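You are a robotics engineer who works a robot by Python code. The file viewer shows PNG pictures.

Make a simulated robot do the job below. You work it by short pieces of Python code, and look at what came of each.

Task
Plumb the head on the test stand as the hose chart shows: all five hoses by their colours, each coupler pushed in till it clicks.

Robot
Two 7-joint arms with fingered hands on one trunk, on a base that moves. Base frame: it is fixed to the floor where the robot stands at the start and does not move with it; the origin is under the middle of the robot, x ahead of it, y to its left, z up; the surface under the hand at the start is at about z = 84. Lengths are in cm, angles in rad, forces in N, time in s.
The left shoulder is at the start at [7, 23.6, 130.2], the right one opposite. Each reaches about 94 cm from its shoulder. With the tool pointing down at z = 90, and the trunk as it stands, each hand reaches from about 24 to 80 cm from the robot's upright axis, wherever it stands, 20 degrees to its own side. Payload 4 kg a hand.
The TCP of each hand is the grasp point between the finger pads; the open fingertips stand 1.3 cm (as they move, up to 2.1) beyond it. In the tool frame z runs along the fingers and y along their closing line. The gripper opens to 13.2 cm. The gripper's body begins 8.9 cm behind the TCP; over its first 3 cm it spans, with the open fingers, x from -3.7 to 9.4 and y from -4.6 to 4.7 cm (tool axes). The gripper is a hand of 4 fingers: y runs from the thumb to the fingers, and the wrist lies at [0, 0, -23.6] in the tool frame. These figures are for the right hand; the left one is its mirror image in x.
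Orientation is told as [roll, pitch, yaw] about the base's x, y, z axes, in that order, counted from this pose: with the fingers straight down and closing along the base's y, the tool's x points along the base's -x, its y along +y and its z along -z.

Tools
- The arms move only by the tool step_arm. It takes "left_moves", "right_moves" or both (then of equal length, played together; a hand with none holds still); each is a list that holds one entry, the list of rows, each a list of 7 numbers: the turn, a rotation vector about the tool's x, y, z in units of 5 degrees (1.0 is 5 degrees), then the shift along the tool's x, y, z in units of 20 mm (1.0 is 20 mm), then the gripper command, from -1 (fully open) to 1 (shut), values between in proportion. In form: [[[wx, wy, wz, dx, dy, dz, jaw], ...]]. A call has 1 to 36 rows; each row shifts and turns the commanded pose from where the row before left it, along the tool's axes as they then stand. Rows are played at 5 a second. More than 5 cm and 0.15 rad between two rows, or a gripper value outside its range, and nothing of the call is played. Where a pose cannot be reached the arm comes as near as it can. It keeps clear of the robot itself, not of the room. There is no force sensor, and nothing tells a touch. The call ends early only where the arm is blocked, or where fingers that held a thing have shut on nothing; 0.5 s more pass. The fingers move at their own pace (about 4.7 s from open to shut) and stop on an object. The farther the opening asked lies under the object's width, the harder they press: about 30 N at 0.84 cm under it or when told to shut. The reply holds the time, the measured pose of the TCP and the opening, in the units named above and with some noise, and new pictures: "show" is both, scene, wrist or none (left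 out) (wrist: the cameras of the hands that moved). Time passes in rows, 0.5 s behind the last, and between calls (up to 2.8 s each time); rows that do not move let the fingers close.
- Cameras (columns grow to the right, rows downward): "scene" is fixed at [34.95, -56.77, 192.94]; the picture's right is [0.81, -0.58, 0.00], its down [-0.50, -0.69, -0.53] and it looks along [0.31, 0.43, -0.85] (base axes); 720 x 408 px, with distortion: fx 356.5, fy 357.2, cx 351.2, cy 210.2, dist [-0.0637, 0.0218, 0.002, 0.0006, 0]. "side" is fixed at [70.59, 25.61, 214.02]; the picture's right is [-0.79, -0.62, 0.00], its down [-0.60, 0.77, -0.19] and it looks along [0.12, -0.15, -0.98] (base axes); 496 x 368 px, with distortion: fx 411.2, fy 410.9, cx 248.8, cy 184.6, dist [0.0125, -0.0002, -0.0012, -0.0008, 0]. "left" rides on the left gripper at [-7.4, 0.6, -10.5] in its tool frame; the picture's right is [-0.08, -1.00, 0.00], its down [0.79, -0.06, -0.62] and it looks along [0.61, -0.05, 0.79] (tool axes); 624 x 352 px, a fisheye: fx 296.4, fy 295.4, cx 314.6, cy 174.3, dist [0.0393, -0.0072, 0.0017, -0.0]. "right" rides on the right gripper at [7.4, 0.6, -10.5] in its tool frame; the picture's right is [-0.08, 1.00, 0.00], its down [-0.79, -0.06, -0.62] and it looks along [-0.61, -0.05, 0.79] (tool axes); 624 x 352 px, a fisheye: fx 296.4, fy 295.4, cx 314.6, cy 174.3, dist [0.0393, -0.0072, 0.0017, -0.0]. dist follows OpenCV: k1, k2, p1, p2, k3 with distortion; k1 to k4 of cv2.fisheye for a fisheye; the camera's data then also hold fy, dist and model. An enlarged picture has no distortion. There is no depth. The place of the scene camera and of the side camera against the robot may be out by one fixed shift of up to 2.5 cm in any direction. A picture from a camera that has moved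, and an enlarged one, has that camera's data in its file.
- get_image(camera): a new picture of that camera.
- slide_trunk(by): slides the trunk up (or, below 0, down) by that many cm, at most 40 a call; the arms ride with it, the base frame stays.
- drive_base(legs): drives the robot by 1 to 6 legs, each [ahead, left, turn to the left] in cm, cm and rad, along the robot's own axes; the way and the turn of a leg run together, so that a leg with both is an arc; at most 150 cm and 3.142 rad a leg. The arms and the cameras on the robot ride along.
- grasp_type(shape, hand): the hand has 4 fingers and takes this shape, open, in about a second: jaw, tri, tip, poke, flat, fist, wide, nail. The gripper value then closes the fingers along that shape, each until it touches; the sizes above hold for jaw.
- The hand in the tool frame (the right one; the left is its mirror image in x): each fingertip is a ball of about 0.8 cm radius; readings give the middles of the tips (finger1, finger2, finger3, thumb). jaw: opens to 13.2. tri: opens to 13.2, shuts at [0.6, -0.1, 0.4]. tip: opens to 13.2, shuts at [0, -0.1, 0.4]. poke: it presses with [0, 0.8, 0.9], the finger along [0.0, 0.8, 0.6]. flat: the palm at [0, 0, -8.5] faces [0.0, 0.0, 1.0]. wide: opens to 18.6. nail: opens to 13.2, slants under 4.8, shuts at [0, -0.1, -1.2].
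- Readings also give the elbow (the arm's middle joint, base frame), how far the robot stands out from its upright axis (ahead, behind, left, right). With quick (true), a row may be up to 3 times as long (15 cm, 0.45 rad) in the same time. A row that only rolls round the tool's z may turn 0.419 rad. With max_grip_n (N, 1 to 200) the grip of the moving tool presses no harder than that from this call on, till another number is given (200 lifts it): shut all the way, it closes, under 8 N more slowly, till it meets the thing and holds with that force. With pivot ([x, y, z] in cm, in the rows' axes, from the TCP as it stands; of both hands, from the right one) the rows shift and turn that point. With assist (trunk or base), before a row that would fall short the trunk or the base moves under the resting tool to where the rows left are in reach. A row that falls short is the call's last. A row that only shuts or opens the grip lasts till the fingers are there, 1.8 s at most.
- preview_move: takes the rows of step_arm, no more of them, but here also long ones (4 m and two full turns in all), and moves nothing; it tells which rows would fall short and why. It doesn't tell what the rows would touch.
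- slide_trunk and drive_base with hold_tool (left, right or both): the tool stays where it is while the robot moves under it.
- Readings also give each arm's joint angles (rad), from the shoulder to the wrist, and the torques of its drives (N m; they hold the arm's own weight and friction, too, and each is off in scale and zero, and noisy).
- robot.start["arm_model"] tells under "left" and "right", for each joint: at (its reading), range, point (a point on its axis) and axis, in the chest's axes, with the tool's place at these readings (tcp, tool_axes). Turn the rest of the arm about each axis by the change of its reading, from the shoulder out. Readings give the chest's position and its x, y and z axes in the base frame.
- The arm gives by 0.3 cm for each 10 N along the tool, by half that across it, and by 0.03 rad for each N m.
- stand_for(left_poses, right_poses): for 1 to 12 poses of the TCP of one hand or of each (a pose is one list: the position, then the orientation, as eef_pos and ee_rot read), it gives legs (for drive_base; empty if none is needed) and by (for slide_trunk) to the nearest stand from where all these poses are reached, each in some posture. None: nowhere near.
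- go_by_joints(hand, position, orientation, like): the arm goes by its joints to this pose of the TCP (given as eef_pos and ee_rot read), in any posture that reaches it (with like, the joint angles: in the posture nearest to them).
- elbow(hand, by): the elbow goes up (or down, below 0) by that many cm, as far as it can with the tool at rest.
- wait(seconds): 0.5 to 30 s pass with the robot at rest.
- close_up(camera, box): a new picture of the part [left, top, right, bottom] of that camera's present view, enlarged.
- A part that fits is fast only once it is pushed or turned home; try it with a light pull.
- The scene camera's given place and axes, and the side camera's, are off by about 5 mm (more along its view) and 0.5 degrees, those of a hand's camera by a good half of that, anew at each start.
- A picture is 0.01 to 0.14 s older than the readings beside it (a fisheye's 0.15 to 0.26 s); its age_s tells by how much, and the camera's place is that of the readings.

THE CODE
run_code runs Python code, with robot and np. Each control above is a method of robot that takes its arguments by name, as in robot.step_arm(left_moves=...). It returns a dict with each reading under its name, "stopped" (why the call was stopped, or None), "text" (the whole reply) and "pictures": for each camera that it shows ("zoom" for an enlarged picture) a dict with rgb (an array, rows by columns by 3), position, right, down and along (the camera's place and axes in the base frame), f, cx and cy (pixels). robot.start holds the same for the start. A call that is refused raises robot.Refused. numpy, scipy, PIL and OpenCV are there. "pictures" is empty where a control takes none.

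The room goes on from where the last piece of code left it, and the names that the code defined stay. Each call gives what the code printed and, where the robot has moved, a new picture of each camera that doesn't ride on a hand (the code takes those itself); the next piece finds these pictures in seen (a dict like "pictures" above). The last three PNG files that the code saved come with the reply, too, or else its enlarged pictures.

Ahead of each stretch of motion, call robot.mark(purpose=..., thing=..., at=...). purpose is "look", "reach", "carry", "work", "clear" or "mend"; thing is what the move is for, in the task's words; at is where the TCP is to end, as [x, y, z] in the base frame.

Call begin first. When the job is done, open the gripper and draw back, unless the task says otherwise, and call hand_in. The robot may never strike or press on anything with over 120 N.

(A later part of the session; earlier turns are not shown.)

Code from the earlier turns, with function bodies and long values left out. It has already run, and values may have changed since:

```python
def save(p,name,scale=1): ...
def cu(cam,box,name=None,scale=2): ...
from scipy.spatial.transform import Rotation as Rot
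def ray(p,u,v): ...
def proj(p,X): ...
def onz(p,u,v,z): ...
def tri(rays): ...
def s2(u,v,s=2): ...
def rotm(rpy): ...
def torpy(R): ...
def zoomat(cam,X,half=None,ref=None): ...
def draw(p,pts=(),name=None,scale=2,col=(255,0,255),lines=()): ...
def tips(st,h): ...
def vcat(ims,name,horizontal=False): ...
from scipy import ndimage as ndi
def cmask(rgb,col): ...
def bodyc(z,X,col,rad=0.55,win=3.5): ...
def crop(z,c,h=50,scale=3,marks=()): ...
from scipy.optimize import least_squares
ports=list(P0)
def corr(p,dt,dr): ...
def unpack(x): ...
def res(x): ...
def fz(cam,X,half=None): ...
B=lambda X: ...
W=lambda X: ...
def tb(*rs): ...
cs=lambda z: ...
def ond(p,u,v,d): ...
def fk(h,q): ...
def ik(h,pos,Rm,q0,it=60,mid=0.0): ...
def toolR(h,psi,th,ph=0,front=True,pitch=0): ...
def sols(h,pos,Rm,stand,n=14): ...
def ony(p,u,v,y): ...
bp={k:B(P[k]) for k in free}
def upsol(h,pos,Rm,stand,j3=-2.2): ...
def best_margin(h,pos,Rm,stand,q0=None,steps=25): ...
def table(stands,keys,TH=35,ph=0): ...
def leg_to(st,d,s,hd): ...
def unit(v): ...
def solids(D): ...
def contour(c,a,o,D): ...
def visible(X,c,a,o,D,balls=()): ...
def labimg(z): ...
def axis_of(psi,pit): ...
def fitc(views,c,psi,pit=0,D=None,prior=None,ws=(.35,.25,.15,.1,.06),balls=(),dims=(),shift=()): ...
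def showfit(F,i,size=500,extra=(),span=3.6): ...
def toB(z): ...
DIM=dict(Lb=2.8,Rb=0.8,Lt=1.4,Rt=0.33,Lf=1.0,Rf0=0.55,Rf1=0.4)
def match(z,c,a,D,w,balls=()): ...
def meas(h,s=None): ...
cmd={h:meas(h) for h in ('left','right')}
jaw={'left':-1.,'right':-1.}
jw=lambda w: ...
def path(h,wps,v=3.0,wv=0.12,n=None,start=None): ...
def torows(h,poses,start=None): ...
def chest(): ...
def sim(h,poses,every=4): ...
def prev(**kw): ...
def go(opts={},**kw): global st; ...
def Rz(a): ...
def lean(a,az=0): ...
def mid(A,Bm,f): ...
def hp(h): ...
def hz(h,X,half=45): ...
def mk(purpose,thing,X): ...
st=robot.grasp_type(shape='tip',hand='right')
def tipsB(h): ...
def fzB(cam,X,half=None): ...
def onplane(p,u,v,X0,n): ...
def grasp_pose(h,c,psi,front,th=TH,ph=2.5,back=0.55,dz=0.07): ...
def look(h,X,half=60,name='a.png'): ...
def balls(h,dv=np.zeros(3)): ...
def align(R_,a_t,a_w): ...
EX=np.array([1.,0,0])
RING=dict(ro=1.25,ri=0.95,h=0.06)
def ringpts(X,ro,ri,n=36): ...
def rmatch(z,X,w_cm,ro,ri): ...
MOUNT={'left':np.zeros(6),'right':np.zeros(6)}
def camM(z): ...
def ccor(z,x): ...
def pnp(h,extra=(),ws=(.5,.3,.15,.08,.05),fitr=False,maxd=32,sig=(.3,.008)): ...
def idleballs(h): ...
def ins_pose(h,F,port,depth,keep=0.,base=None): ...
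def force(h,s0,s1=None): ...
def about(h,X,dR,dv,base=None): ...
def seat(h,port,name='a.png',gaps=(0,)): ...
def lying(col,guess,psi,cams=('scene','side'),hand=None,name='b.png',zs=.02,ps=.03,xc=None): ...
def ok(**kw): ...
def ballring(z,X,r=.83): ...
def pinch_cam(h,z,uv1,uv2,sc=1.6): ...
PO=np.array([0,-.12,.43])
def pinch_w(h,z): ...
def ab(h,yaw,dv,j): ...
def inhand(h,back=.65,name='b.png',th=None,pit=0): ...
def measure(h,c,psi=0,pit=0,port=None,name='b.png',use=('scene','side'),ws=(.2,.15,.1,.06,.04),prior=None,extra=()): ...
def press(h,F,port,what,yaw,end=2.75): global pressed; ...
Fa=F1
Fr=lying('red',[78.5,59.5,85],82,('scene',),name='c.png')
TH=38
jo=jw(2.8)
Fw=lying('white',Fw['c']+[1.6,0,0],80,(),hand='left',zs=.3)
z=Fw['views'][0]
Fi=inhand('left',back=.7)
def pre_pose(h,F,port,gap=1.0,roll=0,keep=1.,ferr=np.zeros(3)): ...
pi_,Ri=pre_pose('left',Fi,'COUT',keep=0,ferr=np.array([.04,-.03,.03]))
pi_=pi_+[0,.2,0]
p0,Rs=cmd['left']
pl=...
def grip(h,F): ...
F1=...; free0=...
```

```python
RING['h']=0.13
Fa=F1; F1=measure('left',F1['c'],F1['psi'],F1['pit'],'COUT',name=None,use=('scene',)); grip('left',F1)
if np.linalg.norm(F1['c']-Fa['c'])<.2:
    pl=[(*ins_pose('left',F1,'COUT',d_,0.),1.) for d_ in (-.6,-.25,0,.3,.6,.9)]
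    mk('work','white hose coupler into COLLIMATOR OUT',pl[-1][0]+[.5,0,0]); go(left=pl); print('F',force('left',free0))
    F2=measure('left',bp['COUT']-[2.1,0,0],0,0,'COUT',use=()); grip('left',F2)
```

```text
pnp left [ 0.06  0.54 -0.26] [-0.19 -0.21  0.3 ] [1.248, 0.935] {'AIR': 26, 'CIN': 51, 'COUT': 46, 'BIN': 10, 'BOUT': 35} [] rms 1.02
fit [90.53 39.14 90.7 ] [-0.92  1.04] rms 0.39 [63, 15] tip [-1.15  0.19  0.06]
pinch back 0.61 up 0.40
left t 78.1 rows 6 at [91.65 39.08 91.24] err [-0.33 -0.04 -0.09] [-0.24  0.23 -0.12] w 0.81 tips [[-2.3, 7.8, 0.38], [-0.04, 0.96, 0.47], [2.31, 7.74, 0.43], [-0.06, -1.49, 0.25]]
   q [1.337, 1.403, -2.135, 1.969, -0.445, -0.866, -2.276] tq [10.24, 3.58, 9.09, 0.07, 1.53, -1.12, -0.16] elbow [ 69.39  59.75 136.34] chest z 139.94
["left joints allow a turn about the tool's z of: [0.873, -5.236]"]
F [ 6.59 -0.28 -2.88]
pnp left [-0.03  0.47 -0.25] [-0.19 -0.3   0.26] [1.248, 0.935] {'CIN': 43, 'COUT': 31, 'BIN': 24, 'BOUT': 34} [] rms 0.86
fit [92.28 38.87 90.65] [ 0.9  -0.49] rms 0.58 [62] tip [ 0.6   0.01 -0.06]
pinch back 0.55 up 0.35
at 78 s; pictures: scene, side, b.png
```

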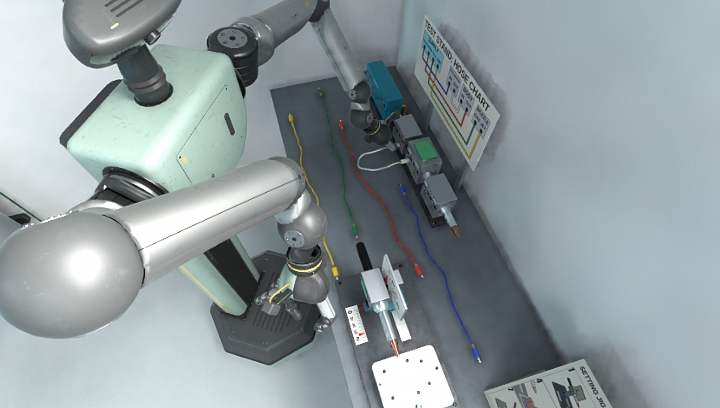

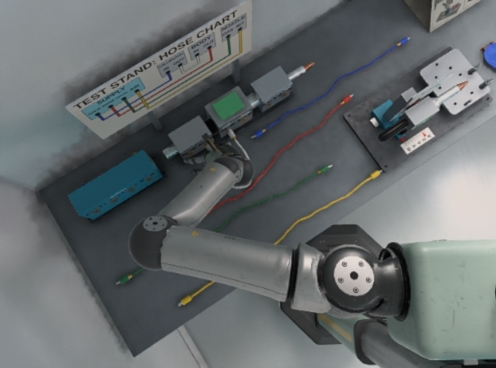

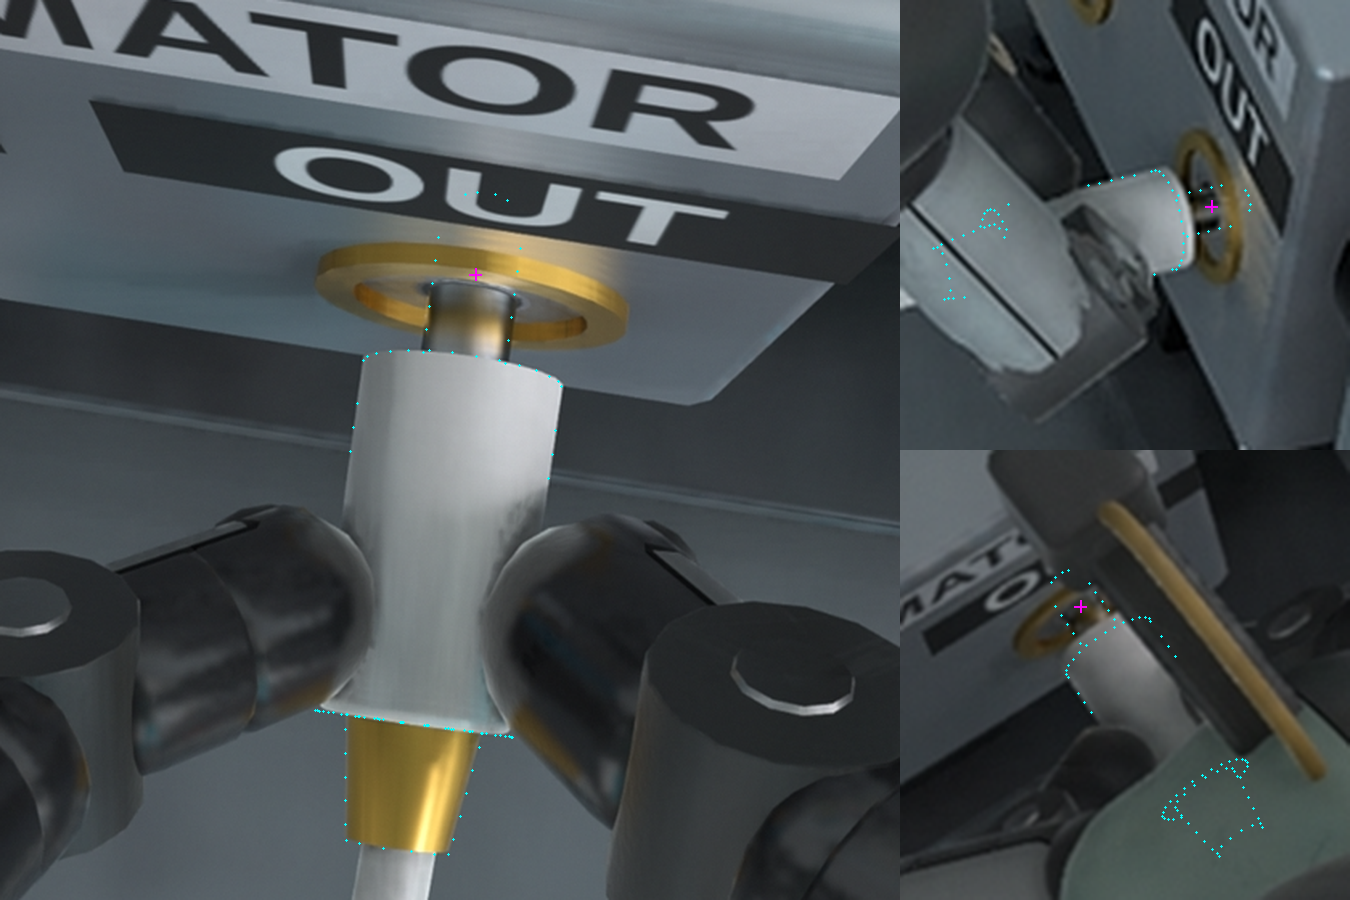

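```python
RING['h']=0.0
pl=[(*about('left',bp['COUT'],Rz(1.0*f),[1.75*f,0,0]),1.) for f in (.3,.58,.82,1.)]
go(left=pl); print('F',force('left',free0)); print(tipsB('left'))
def seat(h,port,name='a.png'):
    X=bp[port]; ims=[]; vs=[fzB('side',X),fzB('scene',X)]
    if h:
        try: x,_=pnp(h,ws=(.3,.15,.08,.05),sig=(.1,.003))
        except Exception as e: x=MOUNT[h]
        vs.insert(0,ccor(hz(h,X-[1.2,0,0],66),x))
    for z in vs:
        F=dict(views=[z],c=X-[1.45,0,0],a=EX,D=DIM,balls=()); ims.append(showfit(F,0,500,span=2.6))
    vcat(ims,name,True); return vs
vs=seat('left','COUT')
```

```text
left t 79.4 rows 4 at [92.54 38.97 91.24] err [-1.18 -0.11 -0.09] [ 0.51  0.81 -0.56] w 0.88 tips [[-2.3, 7.8, 0.38], [-0.02, 1.12, 0.47], [2.31, 7.74, 0.43], [0.01, -1.42, 0.34]]
   q [1.34, 1.375, -2.114, 1.929, -0.508, -0.841, -2.232] tq [17.09, 4.27, 15.2, -4.9, 3.48, -3.2, -0.04] elbow [ 70.34  59.09 136.19] chest z 139.91
["left joints allow a turn about the tool's z of: [0.873, -5.236]"]
F [20.35 -0.17 -0.28]
[[93.82 46.89 92.63]
 [92.71 40.13 90.92]
 [90.1  46.57 89.93]
 [92.87 37.6  90.89]]
at 79 s; pictures: scene, side, a.png
```

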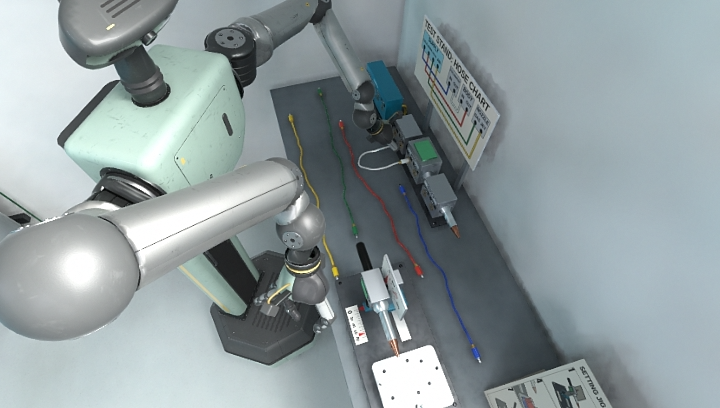

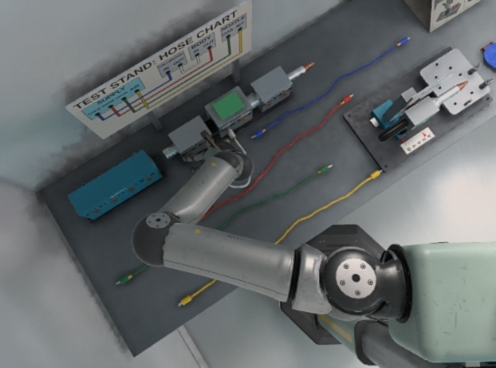

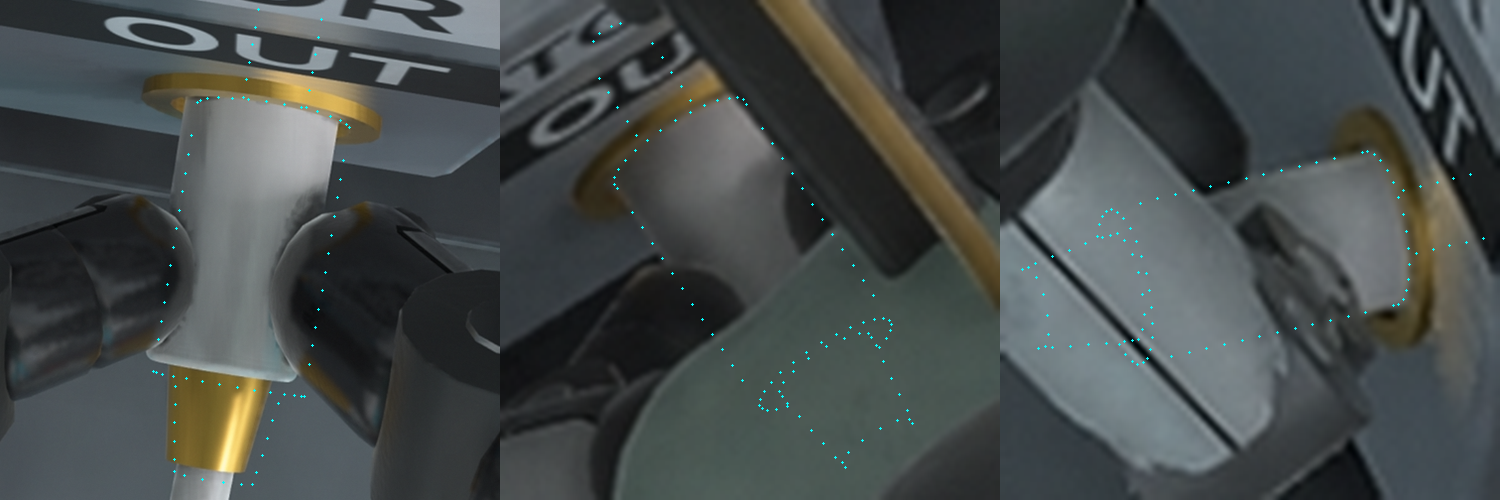

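```python
def pull(h,port,what,yaw=0,amt=None):
    e=(meas(h)[0]-cmd[h][0])[0]-ferr0[0]; amt=amt or (-e+.6)
    pl=[(*about(h,bp[port],Rz(yaw*f),[-amt*f,0,0]),1.) for f in (.4,.8,1.)]
    mk('work',what+': light pull',pl[-1][0]); go(**{h:pl}); print('F',force(h,free0)); return seat(h,port)
ferr0=np.array([-.05,0,0])
vs=pull('left','COUT','white hose coupler in COLLIMATOR OUT',-1)
Fr=lying('red',Fr['c'],84,('scene',),name=None); draw(fzB('scene',[82,45,87],70),[],'c.png')
```

```text
left t 80.5 rows 3 at [92.2  39.07 91.32] err [ 0.21 -0.02 -0.01] [ 0.17 -0.31  0.09] w 0.85 tips [[-2.3, 7.7, 0.4], [-0.03, 1.04, 0.45], [2.31, 7.74, 0.43], [0.01, -1.42, 0.34]]
   q [1.328, 1.398, -2.122, 1.962, -0.447, -0.876, -2.276] tq [6.28, 2.38, 6.8, 3.71, 0.52, 0.12, -0.17] elbow [ 69.55  59.72 136.21] chest z 140.03
["left joints allow a turn about the tool's z of: [0.873, -5.236]"]
F [-2.42 -1.5  -2.18]
pnp left [-0.    0.27 -0.24] [-0.06 -0.27  0.29] [1.248, 0.935] {'CIN': 34, 'COUT': 26, 'BIN': 22} [] rms 1.13
red [77.36 59.81 85.  ] [84.24  0.1 ] 0.36 [79]
at 80 s; pictures: scene, side, a.png, c.png
```

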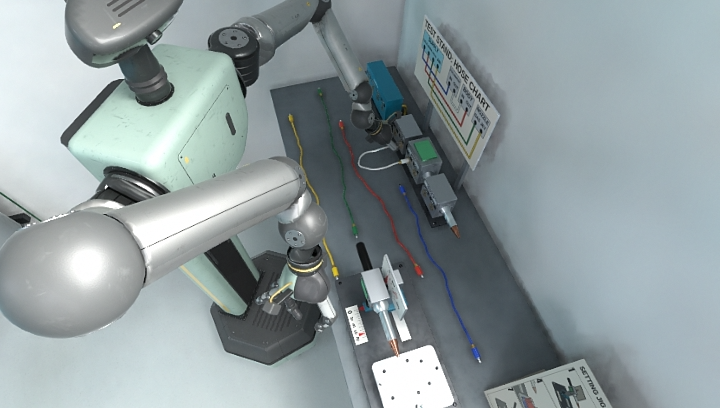

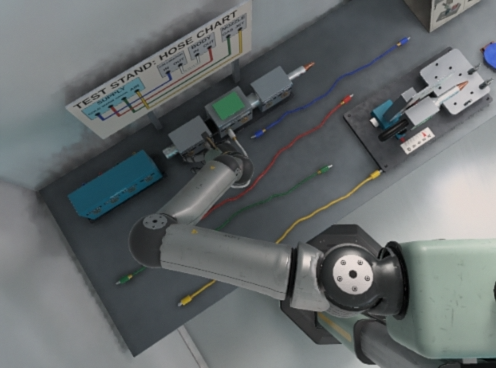

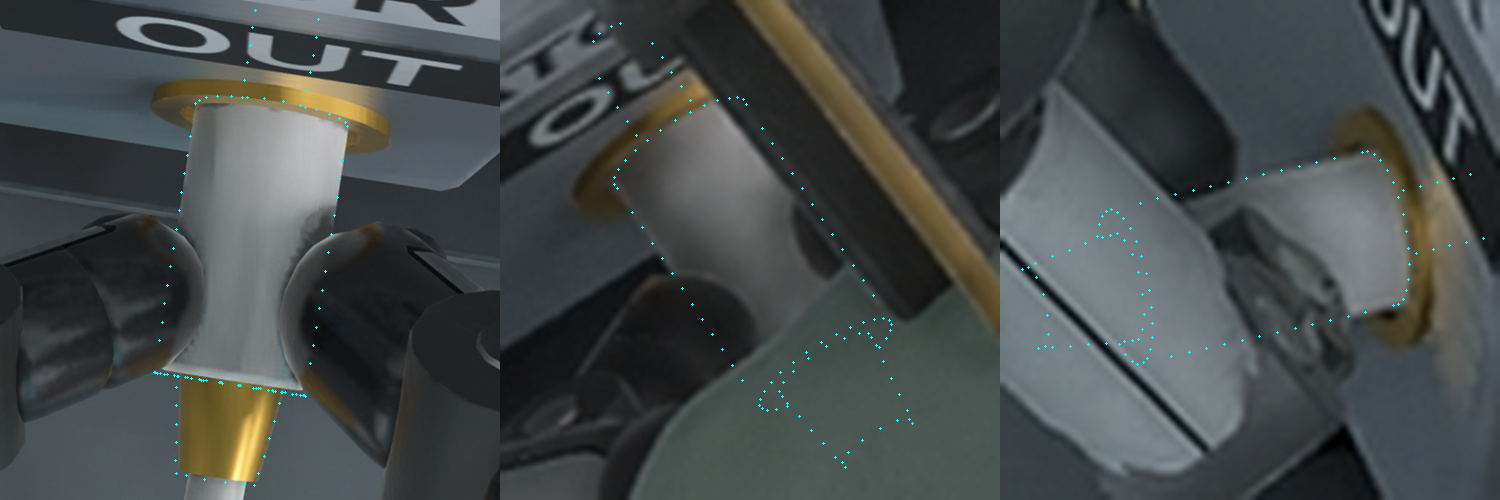

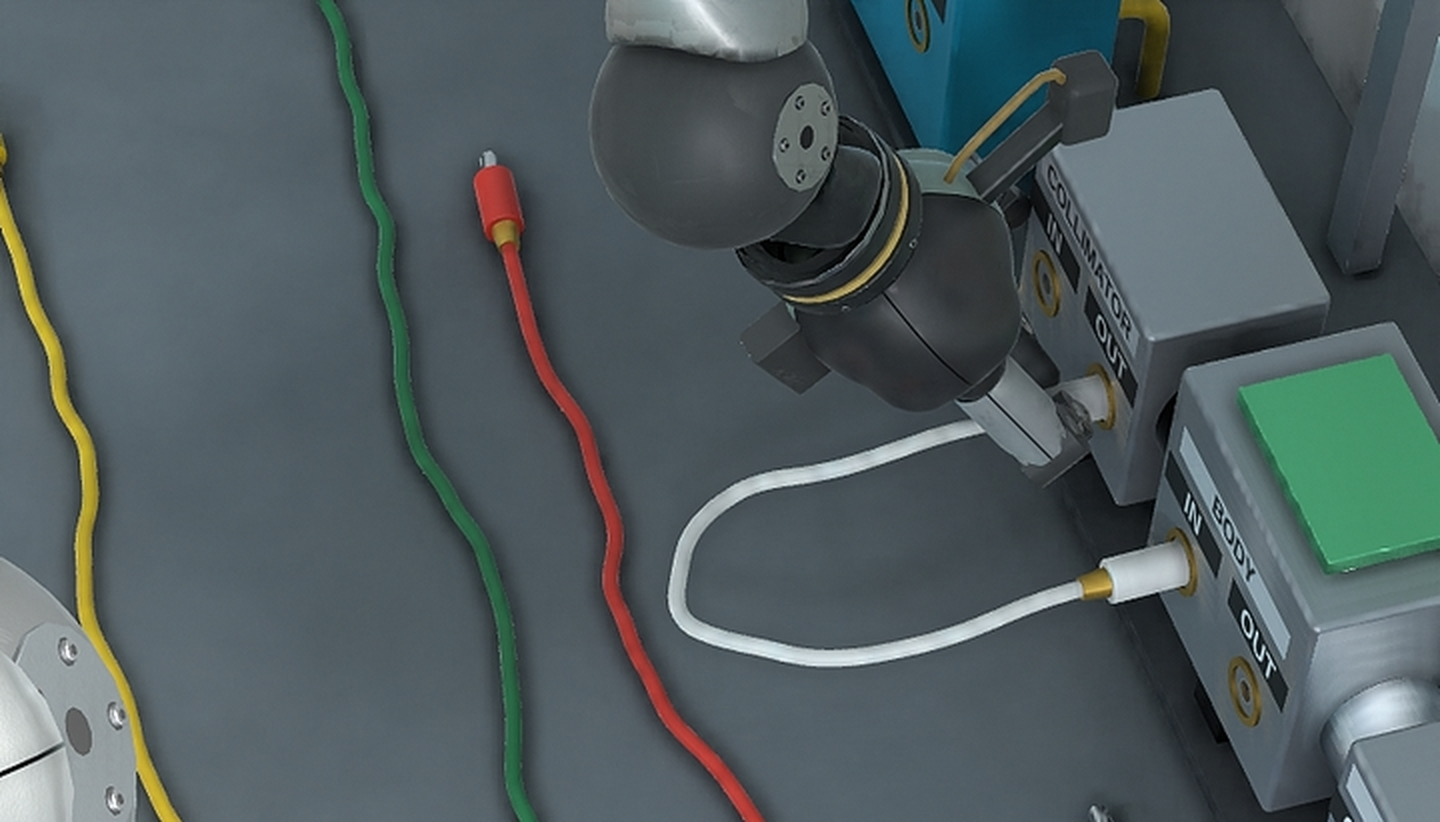

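```python
pa=meas('left')[0]
go(left=[(*about('left',bp['COUT'],np.eye(3),[-.35,0,0]),1.)]); print('F',force('left',free0),'moved',meas('left')[0]-pa); vs=seat('left','COUT','c.png')
held=force('left',free0)[0]<-4 and (meas('left')[0]-pa)[0]>-.2
def pregrasp(h,F,up=3.0,ph=2,back=.7):
    R_=toolR(h,np.degrees(F['psi']),TH,ph,True); return F['c']-back*axis_of(F['psi'],0)-R_@(PO+[0,-.1,0])+[0,0,up],R_
gp,Rg=pregrasp('left',Fr); p0,Rs=cmd['left']; jo=jw(2.8); 
if held:
    jaw['left']=jo
    pl=[(p0,Rs,jo)]+path('left',[(p0+[-1.5,.3,3.2],mid(Rs,Rg,.04),None),([82.5,51,94.5],mid(Rs,Rg,.6),None),(gp,Rg,None)])
    if ok(left=pl):
        mk('clear','white hose coupler in COLLIMATOR OUT',p0); go(left=pl[:1])
        if st['left_width']>2.2:
            mk('reach','red hose coupler',gp-[0,0,3]); go(left=pl[1:]); vs=seat(None,'COUT')
            Fr=lying('red',Fr['c'],np.degrees(Fr['psi']),(),hand='left',zs=.3); print('pinch-coupler',pinch_w('left',Fr['views'][0])-Fr['c'])
```

```text
left t 81.2 rows 1 at [92.11 38.92 91.21] err [ 0.47 -0.17 -0.12] [ 0.1  -0.55  0.08] w 0.85 tips [[-2.24, 7.76, 0.48], [-0.03, 1.04, 0.45], [2.31, 7.74, 0.43], [0.01, -1.42, 0.34]]
   q [1.325, 1.4, -2.124, 1.969, -0.44, -0.887, -2.278] tq [4.72, 3.1, 4.42, 5.71, -0.1, 0.8, -0.18] elbow [ 69.59  59.82 136.19] chest z 140.01
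["left joints allow a turn about the tool's z of: [0.873, -5.236]"]
F [-8.21 -1.32 -1.38] moved [-0.09 -0.15 -0.11]
pnp left [ 0.05  0.26 -0.32] [-0.05 -0.22  0.31] [1.248, 0.935] {'CIN': 36, 'COUT': 26, 'BIN': 23} [] rms 1.11
left t 82.9 rows 1 at [91.58 39.12 91.33] err [-0.06  0.03  0.  ] [ 0.11 -0.09 -0.06] w 3.0 tips [[-2.28, 9.93, -0.92], [-0.04, 2.15, 0.47], [2.32, 10.16, -1.22], [-0.03, -2.21, 0.28]]
   q [1.323, 1.401, -2.126, 1.976, -0.443, -0.885, -2.276] tq [8.34, 4.01, 7.88, 1.23, 0.8, -0.64, -0.21] elbow [ 69.36  59.82 136.48] chest z 139.99
["left joints allow a turn about the tool's z of: [0.873, -5.236]"]
left t 86.2 rows 14 at [76.9  58.96 88.23] err [-0.15  0.08 -0.12] [ 0.14 -0.35 -0.04] w 2.97 tips [[-2.36, 10.16, -1.2], [-0.04, 2.15, 0.47], [2.32, 10.16, -1.22], [-0.03, -2.21, 0.28]]
   q [1.243, 1.304, -2.154, 1.794, -1.321, -0.62, -0.456] tq [7.78, 6.14, 6.18, 1.57, -0.9, -0.5, -0.24] elbow [ 71.71  57.52 134.61] chest z 140.21
["left joints allow a turn about the tool's z of: [2.618, -3.491]"]
red [77.23 59.83 85.12] [83.83  0.94] 0.51 [66]
pinch-coupler [-0.35 -0.78  2.98]
at 86 s; pictures: scene, side, c.png, a.png, b.png
```

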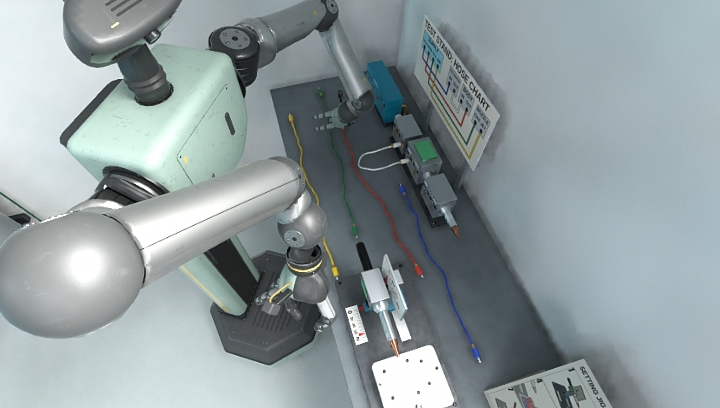

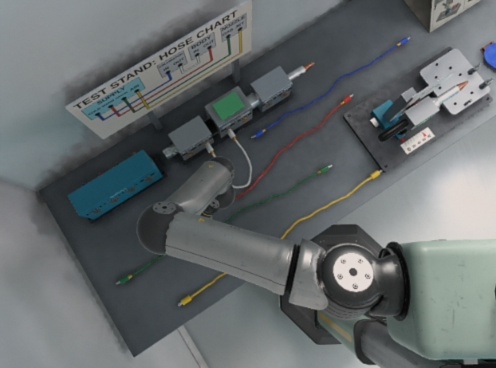

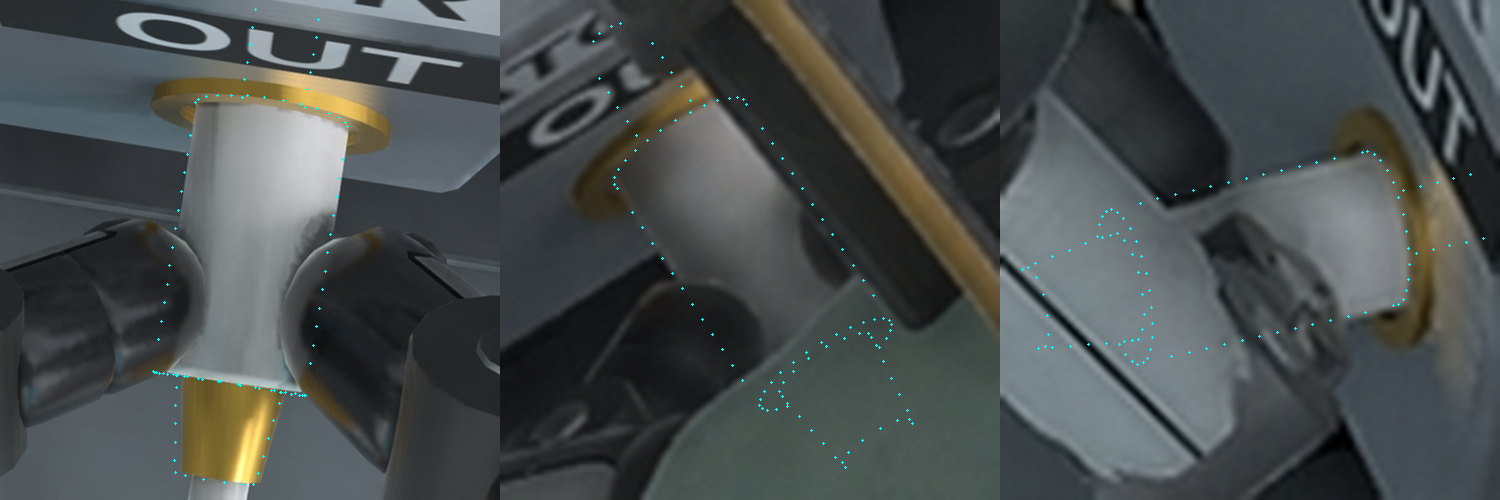

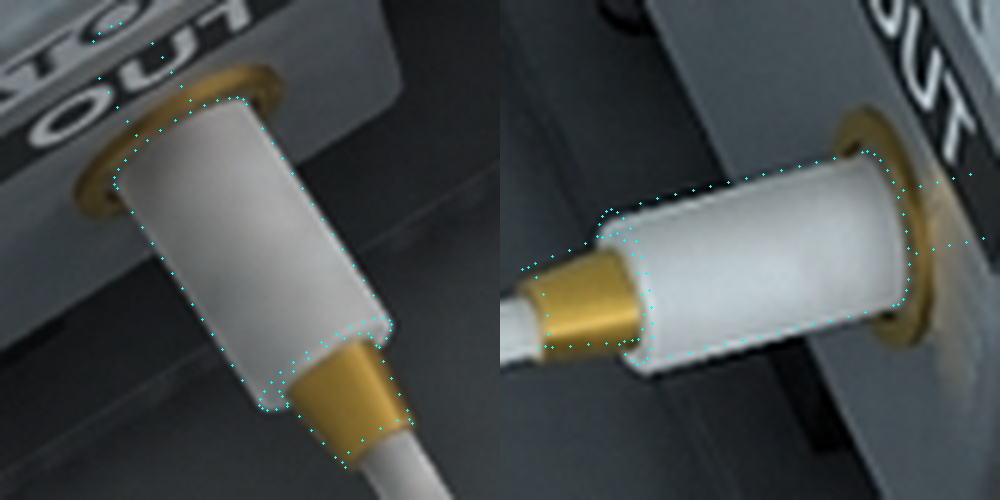

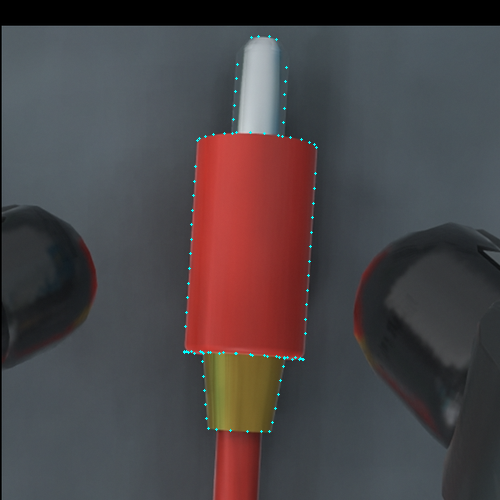

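```python
def descend(h,F,back=.7,press_=.12,N=30):
    global free0
    free0=st; z=F['views'][0]; R_=cmd[h][1]; sx=-1 if h=='left' else 1
    ah=R_@[sx*np.cos(np.radians(TH)),0,np.sin(np.radians(TH))]; dy=np.degrees(F['psi']-np.arctan2(ah[1],ah[0]))
    dv=F['c']-back*axis_of(F['psi'],0)+.22*R_[:,1]*[1,1,0]-[0,0,press_]-pinch_w(h,z); print('correct',dv,dy)
    j=jaw[h]; pl=[ab(h,dy*.5,dv*[.5,.5,.25],j),ab(h,dy*.9,dv*[.9,.9,.62],j),ab(h,dy,dv*[1,1,.87],j),ab(h,dy,dv,j)]+[ab(h,dy,dv,1.)]*3
    go(**{h:pl},opts=dict(max_grip_n=N)); print('F',force(h,free0))
    return inhand(h,back=back)
ferr=meas('left')[0]-cmd['left'][0]
Fi=descend('left',Fr)
```

```text
correct [ 0.06  0.1  -3.1 ] -0.4081420435953101
left t 89.4 rows 7 at [77.19 58.96 85.37] err [ 0.08 -0.02  0.12] [ 0.22 -0.22  0.25] w 1.19 tips [[-2.3, 8.69, -0.11], [0.02, 0.78, 0.39], [2.28, 9.33, -0.38], [-0.01, -1.62, 0.36]]
   q [1.178, 1.243, -2.159, 1.709, -1.236, -0.607, -0.483] tq [5.55, 3.71, 3.5, 1.79, 0.62, 1.34, -0.2] elbow [ 72.08  56.16 133.47] chest z 140.03
["left joints allow a turn about the tool's z of: [2.618, -3.491]"]
F [ -3.54   0.99 -14.03]
in hand [77.77 59.55 84.96] [83.14  1.  ] rms 0.39 [47] pinch back 0.67 up 0.26
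at 89 s; pictures: scene, side, b.png
```

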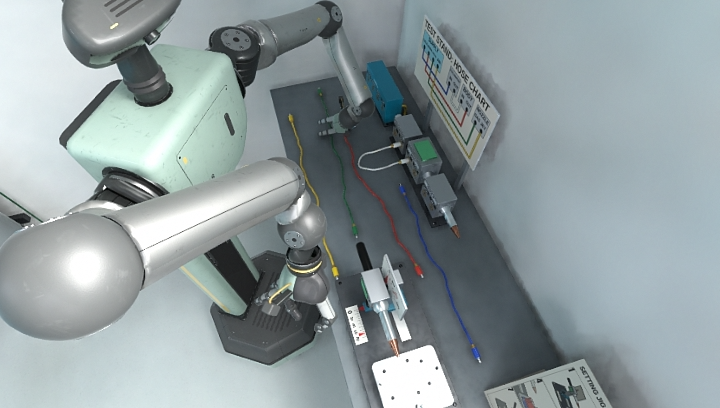

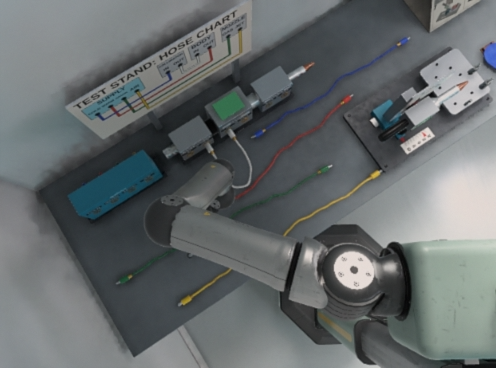

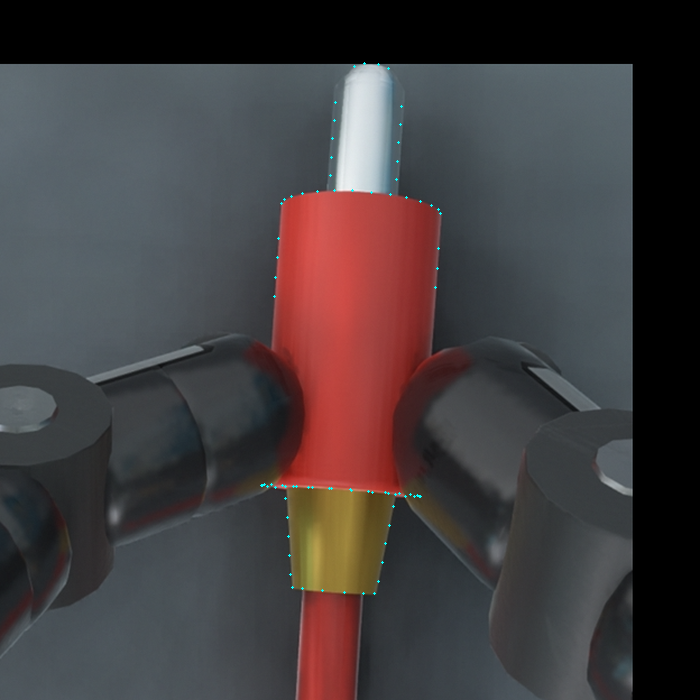

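```python
pi_,Ri=pre_pose('left',Fi,'WARM',keep=0,ferr=np.array([-.05,0.03,-.05])); p0,Rs=cmd['left']
pl=path('left',[(p0+[.3,.6,1.8],mid(Rs,Ri,.02),None),([84,68.5,91],mid(Rs,Ri,.52),None),(pi_,Ri,None)],v=1.7,wv=.11)
sim('left',pl+[(pi_+[3.8,0,0],Ri,1)],5)
if ok(left=pl+[(pi_+[3.8,0,0],Ri,1.)]):
    mk('carry','red hose coupler to WARM',pi_); go(left=pl); free0=st
    F1=measure('left',bp['WARM']-[3.8,0,0],port='WARM',ws=(.35,.3,.2,.15,.1,.06,.04),prior=[1,1,.3,.3,.15]); grip('left',F1); print(tipsB('left')); draw(hp('left'),[],'c.png')
```

```text
0 [ 1.15  1.27 -2.1   1.71 -1.25 -0.62 -0.52] err 0.000 elbow [ 71.45  56.83 133.35] wrist [ 80.06  42.04 110.95]
5 [ 0.94  1.61 -1.85  1.85 -0.88 -0.83 -1.3 ] err 0.000 elbow [ 63.91  64.39 138.45] wrist [ 76.57  52.24 116.38]
10 [ 0.5   1.78 -1.72  1.76  0.01 -0.55 -2.25] err 0.000 elbow [ 61.11  65.88 143.47] wrist [ 71.19  63.95 117.21]
15 [ 0.25  1.74 -1.65  1.49  0.36 -0.12 -2.61] err 0.000 elbow [ 62.49  65.2  142.55] wrist [ 71.46  71.38 116.54]
16 [ 0.26  1.69 -1.56  1.39  0.26 -0.06 -2.6 ] err 0.000 elbow [ 63.07  64.94 141.22] wrist [ 75.06  70.99 116.42]
left t 93.1 rows 16 at [89.89 71.55 91.11] err [-0.12 -0.16 -0.04] [-0.32 -0.21  0.15] w 1.04 tips [[-2.28, 7.69, 0.47], [0.02, 0.78, 0.39], [2.29, 7.61, 0.39], [0.03, -1.78, 0.33]]
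   q [0.824, 1.772, -2.094, 1.508, 0.271, -0.099, -2.723] tq [0.63, 16.19, 4.62, -2.38, 1.33, -0.47, -0.13] elbow [ 59.74  66.8  142.07] chest z 140.01
["left joints allow a turn about the tool's z of: [0.349, -6.283]"]
pnp left [ 0.06  0.13 -0.27] [-0.04 -0.26  0.22] [1.248, 0.935] {'COLD': 44, 'WARM': 44, 'ARGON': 41, 'AIR': 41} [] rms 0.85
fit [90.98 71.06 90.44] [0.91 1.73] rms 0.56 [60, 24, 40] tip [-0.7  -0.14 -0.16]
pinch back 0.70 up 0.41
[[91.88 79.23 92.34]
 [90.1  72.34 90.81]
 [88.19 79.18 89.64]
 [90.09 69.78 90.78]]
at 96 s; pictures: scene, side, b.png, c.png
```

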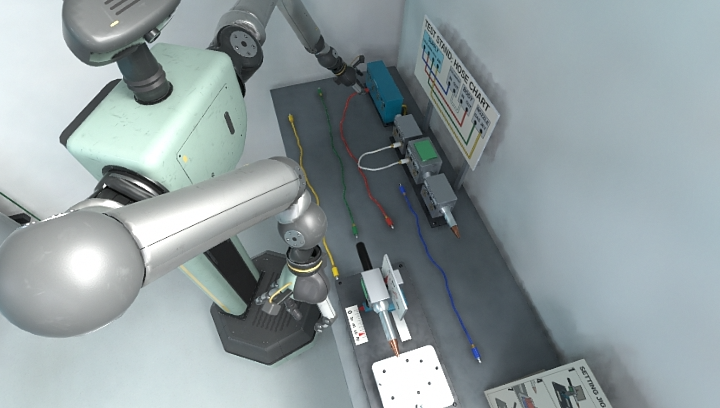

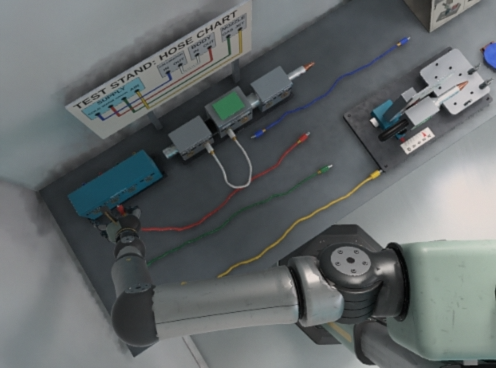

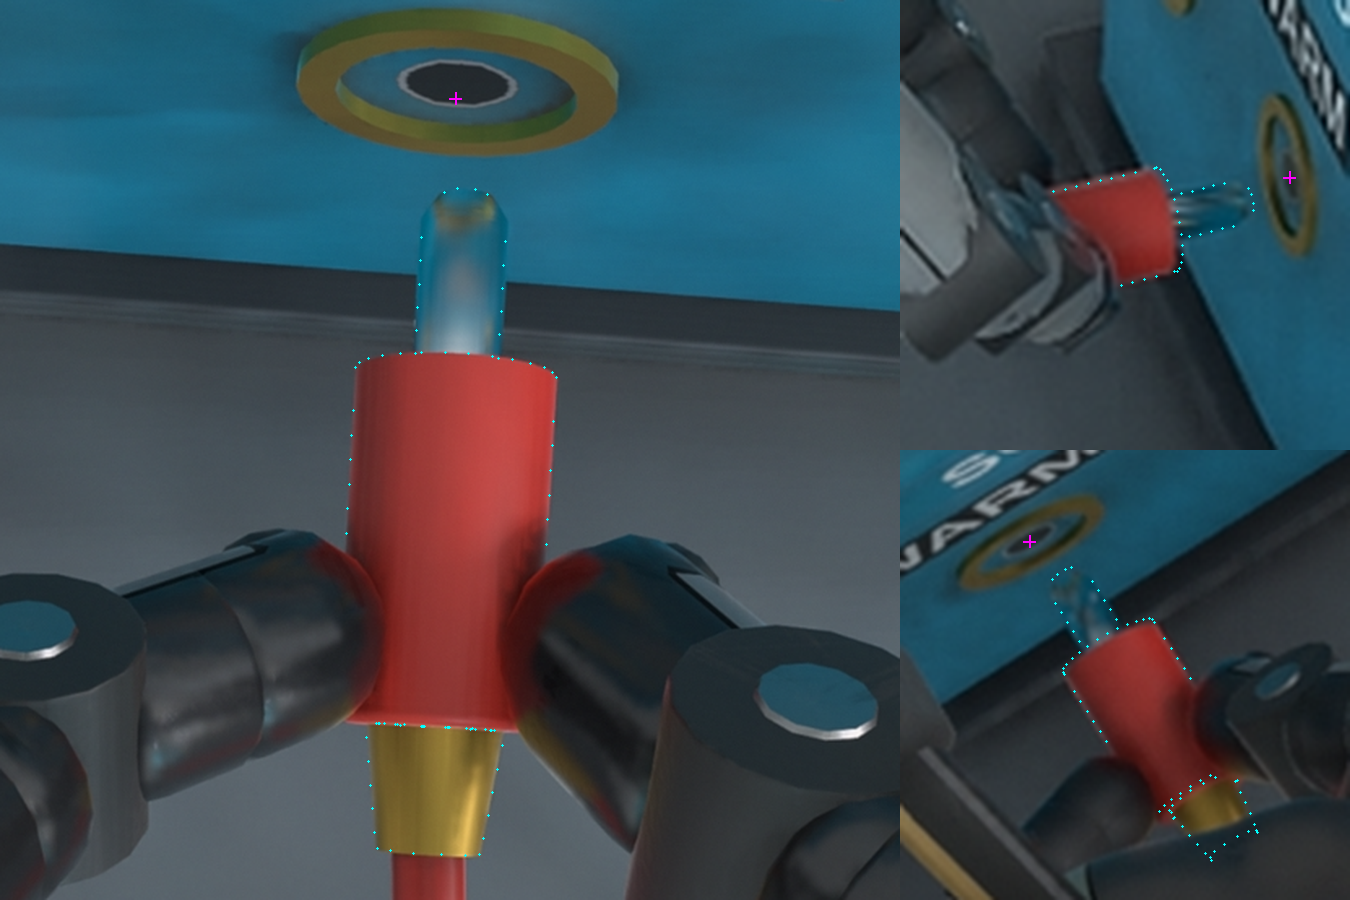

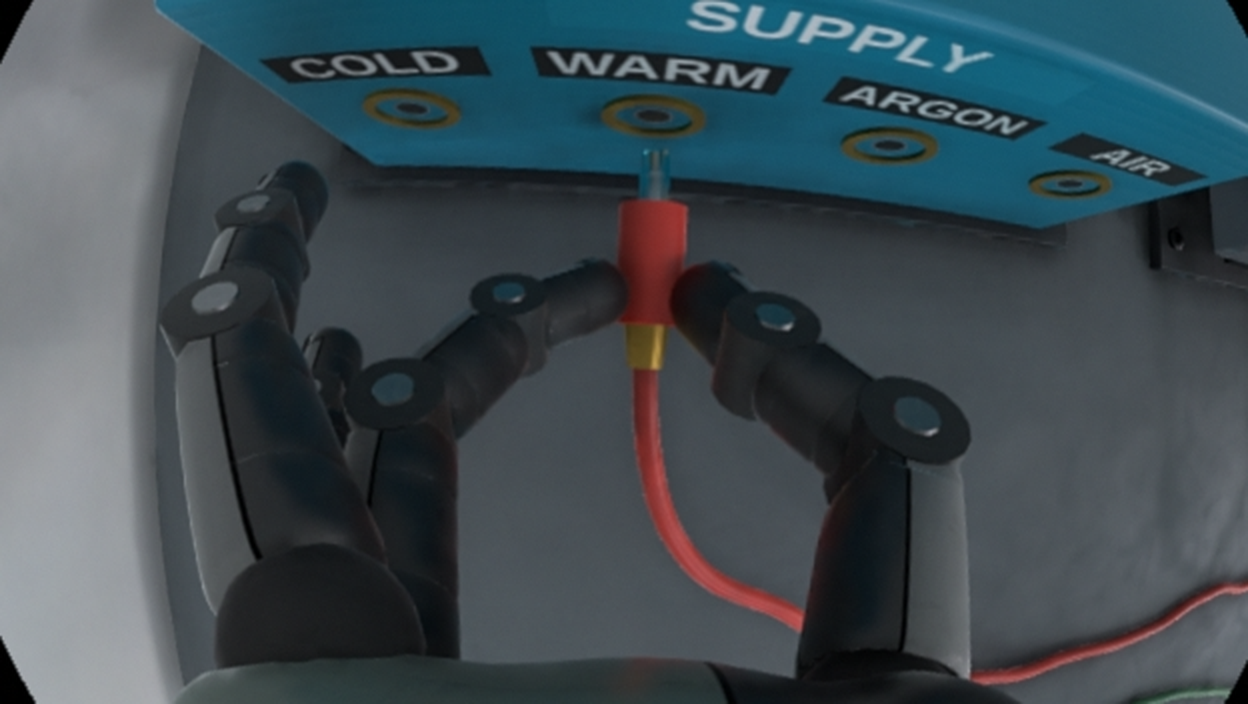

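```python
RING['h']=0.1; RH=0.40; plugged={'BIN','COUT'}
def holepts(X,n=24):
    f=(np.arange(n)+.5)/n*2*np.pi; e=np.c_[0*f,np.cos(f),np.sin(f)]; return X+RH*e,e,np.cross(EX,e)
def hmatch(z,X,w_cm):
    Xp,N,T=holepts(X); uv=proj(z,Xp); t=proj(z,Xp+.01*T)-uv; n=np.c_[-t[:,1],t[:,0]]/np.linalg.norm(t,axis=1)[:,None]; n*=np.sign(((proj(z,Xp+.01*N)-uv)*n).sum(1))[:,None]
    k=z['f']/((X-z['position'])@z['along']); w=max(min(w_cm,.15)*k,2.5); H,Wd=z['rgb'].shape[:2]
    s=np.arange(-w-1,w+1.01,.25); G=uv[:,None]+n[:,None]*s[None,:,None]; pr=ndi.map_coordinates(labimg(z)[...,0],[G[...,1],G[...,0]],order=1,mode='nearest')
    g=pr[:,8:]-pr[:,:-8]; ss=s[4:-4]; j=np.argmax(g,1); gm=g[np.arange(len(j)),j]
    return (j>0)&(j<len(ss)-1)&(gm>5)&(uv[:,0]>w)&(uv[:,1]>w)&(uv[:,0]<Wd-w-1)&(uv[:,1]<H-w-1),uv+n*ss[j][:,None],n
def pnp(h,extra=(),ws=(.5,.3,.15,.08,.05),fitr=False,maxd=32,sig=(.3,.008)):
    ref=hp(h); rc=ccor(ref,MOUNT[h]); Z=[]
    for k in ports:
        u,v=proj(rc,bp[k]); dist=np.linalg.norm(bp[k]-ref['position'])
        if 25<u<599 and 15<v<335 and dist<maxd and unit(bp[k]-ref['position'])[0]>.12: Z.append((k,hz(h,bp[k],50)))
    E=[(F,hz(h,F['c'],50)) for F in extra]
    x0=MOUNT[h].copy(); x=x0.copy(); sg=np.r_[[sig[0]]*3,[sig[1]]*3]; rr=(RING['ro'],RING['ri'])
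    for it,w in enumerate(tuple(ws[:-2])+(ws[-3],)+tuple(ws[-2:])):
        M=[rmatch(ccor(z,x),bp[k],max(w,.12),*rr) for k,z in Z]; ME=[match(ccor(z,x),F['c'],F['a'],DIM,min(w,.3)) for F,z in E]
        MH=[(k,z,hmatch(ccor(z,x),bp[k],w)) for k,z in Z if k not in plugged and w<=.15]
        def rob(q,z,X):
            k=max(.7,.3*w*z['f']/np.linalg.norm(X-z['position'])); return np.sign(q)*k*np.sqrt(np.log1p((q/k)**2))
        def rs(x):
            r=[.5*rob(((proj(ccor(z,x),ringpts(bp[k],*rr)[0])-e)*n).sum(1)[ok],z,bp[k]) for (k,z),(ok,e,n) in zip(Z,M) if ok.sum()>12]
            r+=[2*rob(((proj(ccor(z,x),holepts(bp[k])[0])-e)*n).sum(1)[ok],z,bp[k]) for k,z,(ok,e,n) in MH if ok.sum()>12]
            for (F,z),(ok,e,n,wt) in zip(E,ME):
                q=ccor(z,x); r.append(rob(((proj(q,contour(F['c'],F['a'],q['position'],DIM)[0])-e)*n).sum(1)[ok],z,F['c']))
            return np.r_[np.concatenate(r)/4,(x-x0)/sg]
        so=least_squares(rs,x,max_nfev=12); x=so.x
    print('pnp',h,x[:3],np.degrees(x[3:6]),{k:int(m[0].sum()) for (k,z),m in zip(Z,M)},{k:int(m[0].sum()) for k,z,m in MH},[int(m[0].sum()) for m in ME],'rms %.2f'%(4*np.sqrt((so.fun[:-6]**2).mean())))
    return x,Z
F1=measure('left',F1['c']-[.1,0,0],F1['psi'],F1['pit'],'WARM'); grip('left',F1)
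```

```text
pnp left [ 0.02  0.21 -0.24] [-0.15 -0.18  0.23] {'COLD': 47, 'WARM': 49, 'ARGON': 49, 'AIR': 41} {'COLD': 24, 'WARM': 24, 'ARGON': 24, 'AIR': 24} [] rms 0.81
fit [90.88 71.08 90.42] [0.95 1.7 ] rms 0.43 [59, 23, 45] tip [-0.8  -0.12 -0.18]
pinch back 0.70 up 0.39
at 96 s; pictures: b.png
```

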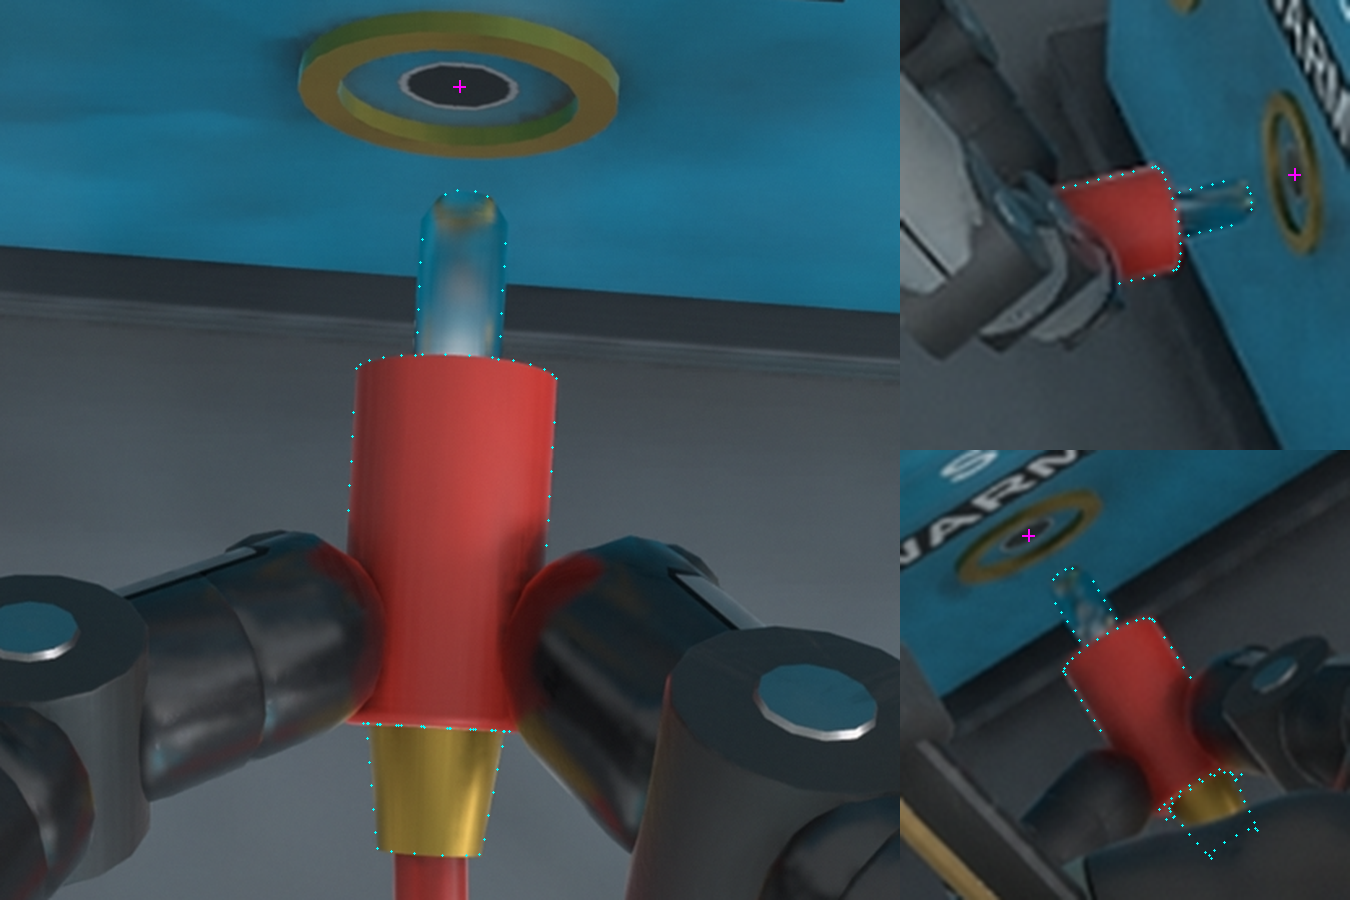

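```python
def enter(h,F,port,what,yaw=0.):
    global ferr0
    ferr0=meas(h)[0]-cmd[h][0]; d0=(F['c']+2.8*F['a']-bp[port])[0]
    pl=[(*about(h,bp[port]+[d_,0,0],Rz(yaw),[0,0,0],base=ins_pose(h,F,port,d_,0.)),1.) for d_ in (max(d0+.2,-.6),-.25,0,.3,.6,.9)]
    mk('work',what,pl[-1][0]+[.5,0,0]); go(**{h:pl}); f_=force(h,free0); lag=(meas(h)[0]-cmd[h][0]-ferr0); print('F',f_,'lag',lag)
    return f_[0]<10.5 and lag[0]>-.55 and not st['stopped']
def home(h,port,yaw,amt=1.7):
    pl=[(*about(h,bp[port],Rz(yaw*min(1.4*f,1)),[amt*f,0,0]),1.) for f in (.3,.58,.82,1.)]
    go(**{h:pl}); print('F',force(h,free0)); print(tipsB(h)); return seat(h,port)
if enter('left',F1,'WARM','red hose coupler into WARM',1.): vs=home('left','WARM',2.)
else: vs=seat('left','WARM')
```

```text
left t 97.5 rows 6 at [91.2  71.81 91.22] err [-0.52 -0.02 -0.22] [-0.24  0.16  0.08] w 1.04 tips [[-2.32, 7.74, 0.43], [0.02, 0.78, 0.39], [2.29, 7.79, 0.35], [-0.03, -1.66, 0.3]]
   q [0.833, 1.765, -2.03, 1.468, 0.164, -0.051, -2.717] tq [2.73, 16.06, 7.31, -3.66, 2.07, -1.07, -0.24] elbow [ 60.18  66.58 142.05] chest z 140.16
["left joints allow a turn about the tool's z of: [0.349, -6.283]"]
F [ 5.68  1.19 -1.58] lag [-0.4   0.14 -0.17]
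left t 98.7 rows 4 at [92.14 71.77 91.35] err [-1.27  0.04 -0.09] [-0.12  0.78  0.36] w 1.14 tips [[-2.32, 7.74, 0.43], [0.02, 0.78, 0.39], [2.29, 7.79, 0.35], [-0.06, -1.61, 0.31]]
   q [0.841, 1.745, -1.997, 1.445, 0.098, -0.063, -2.684] tq [7.03, 15.18, 13.39, -6.54, 4.55, -2.18, -0.44] elbow [ 60.46  66.78 141.25] chest z 140.2
["left joints allow a turn about the tool's z of: [0.349, -6.283]"]
F [18.16  2.58 -2.8 ]
[[93.89 79.58 92.57]
 [92.3  72.57 91.04]
 [90.04 79.51 90.03]
 [92.44 70.18 91.07]]
pnp left [ 0.06  0.29 -0.18] [-0.15 -0.19  0.29] {'COLD': 35, 'WARM': 30, 'ARGON': 37} {'COLD': 18, 'WARM': 6, 'ARGON': 24} [] rms 1.15
at 99 s; pictures: scene, side, a.png
```

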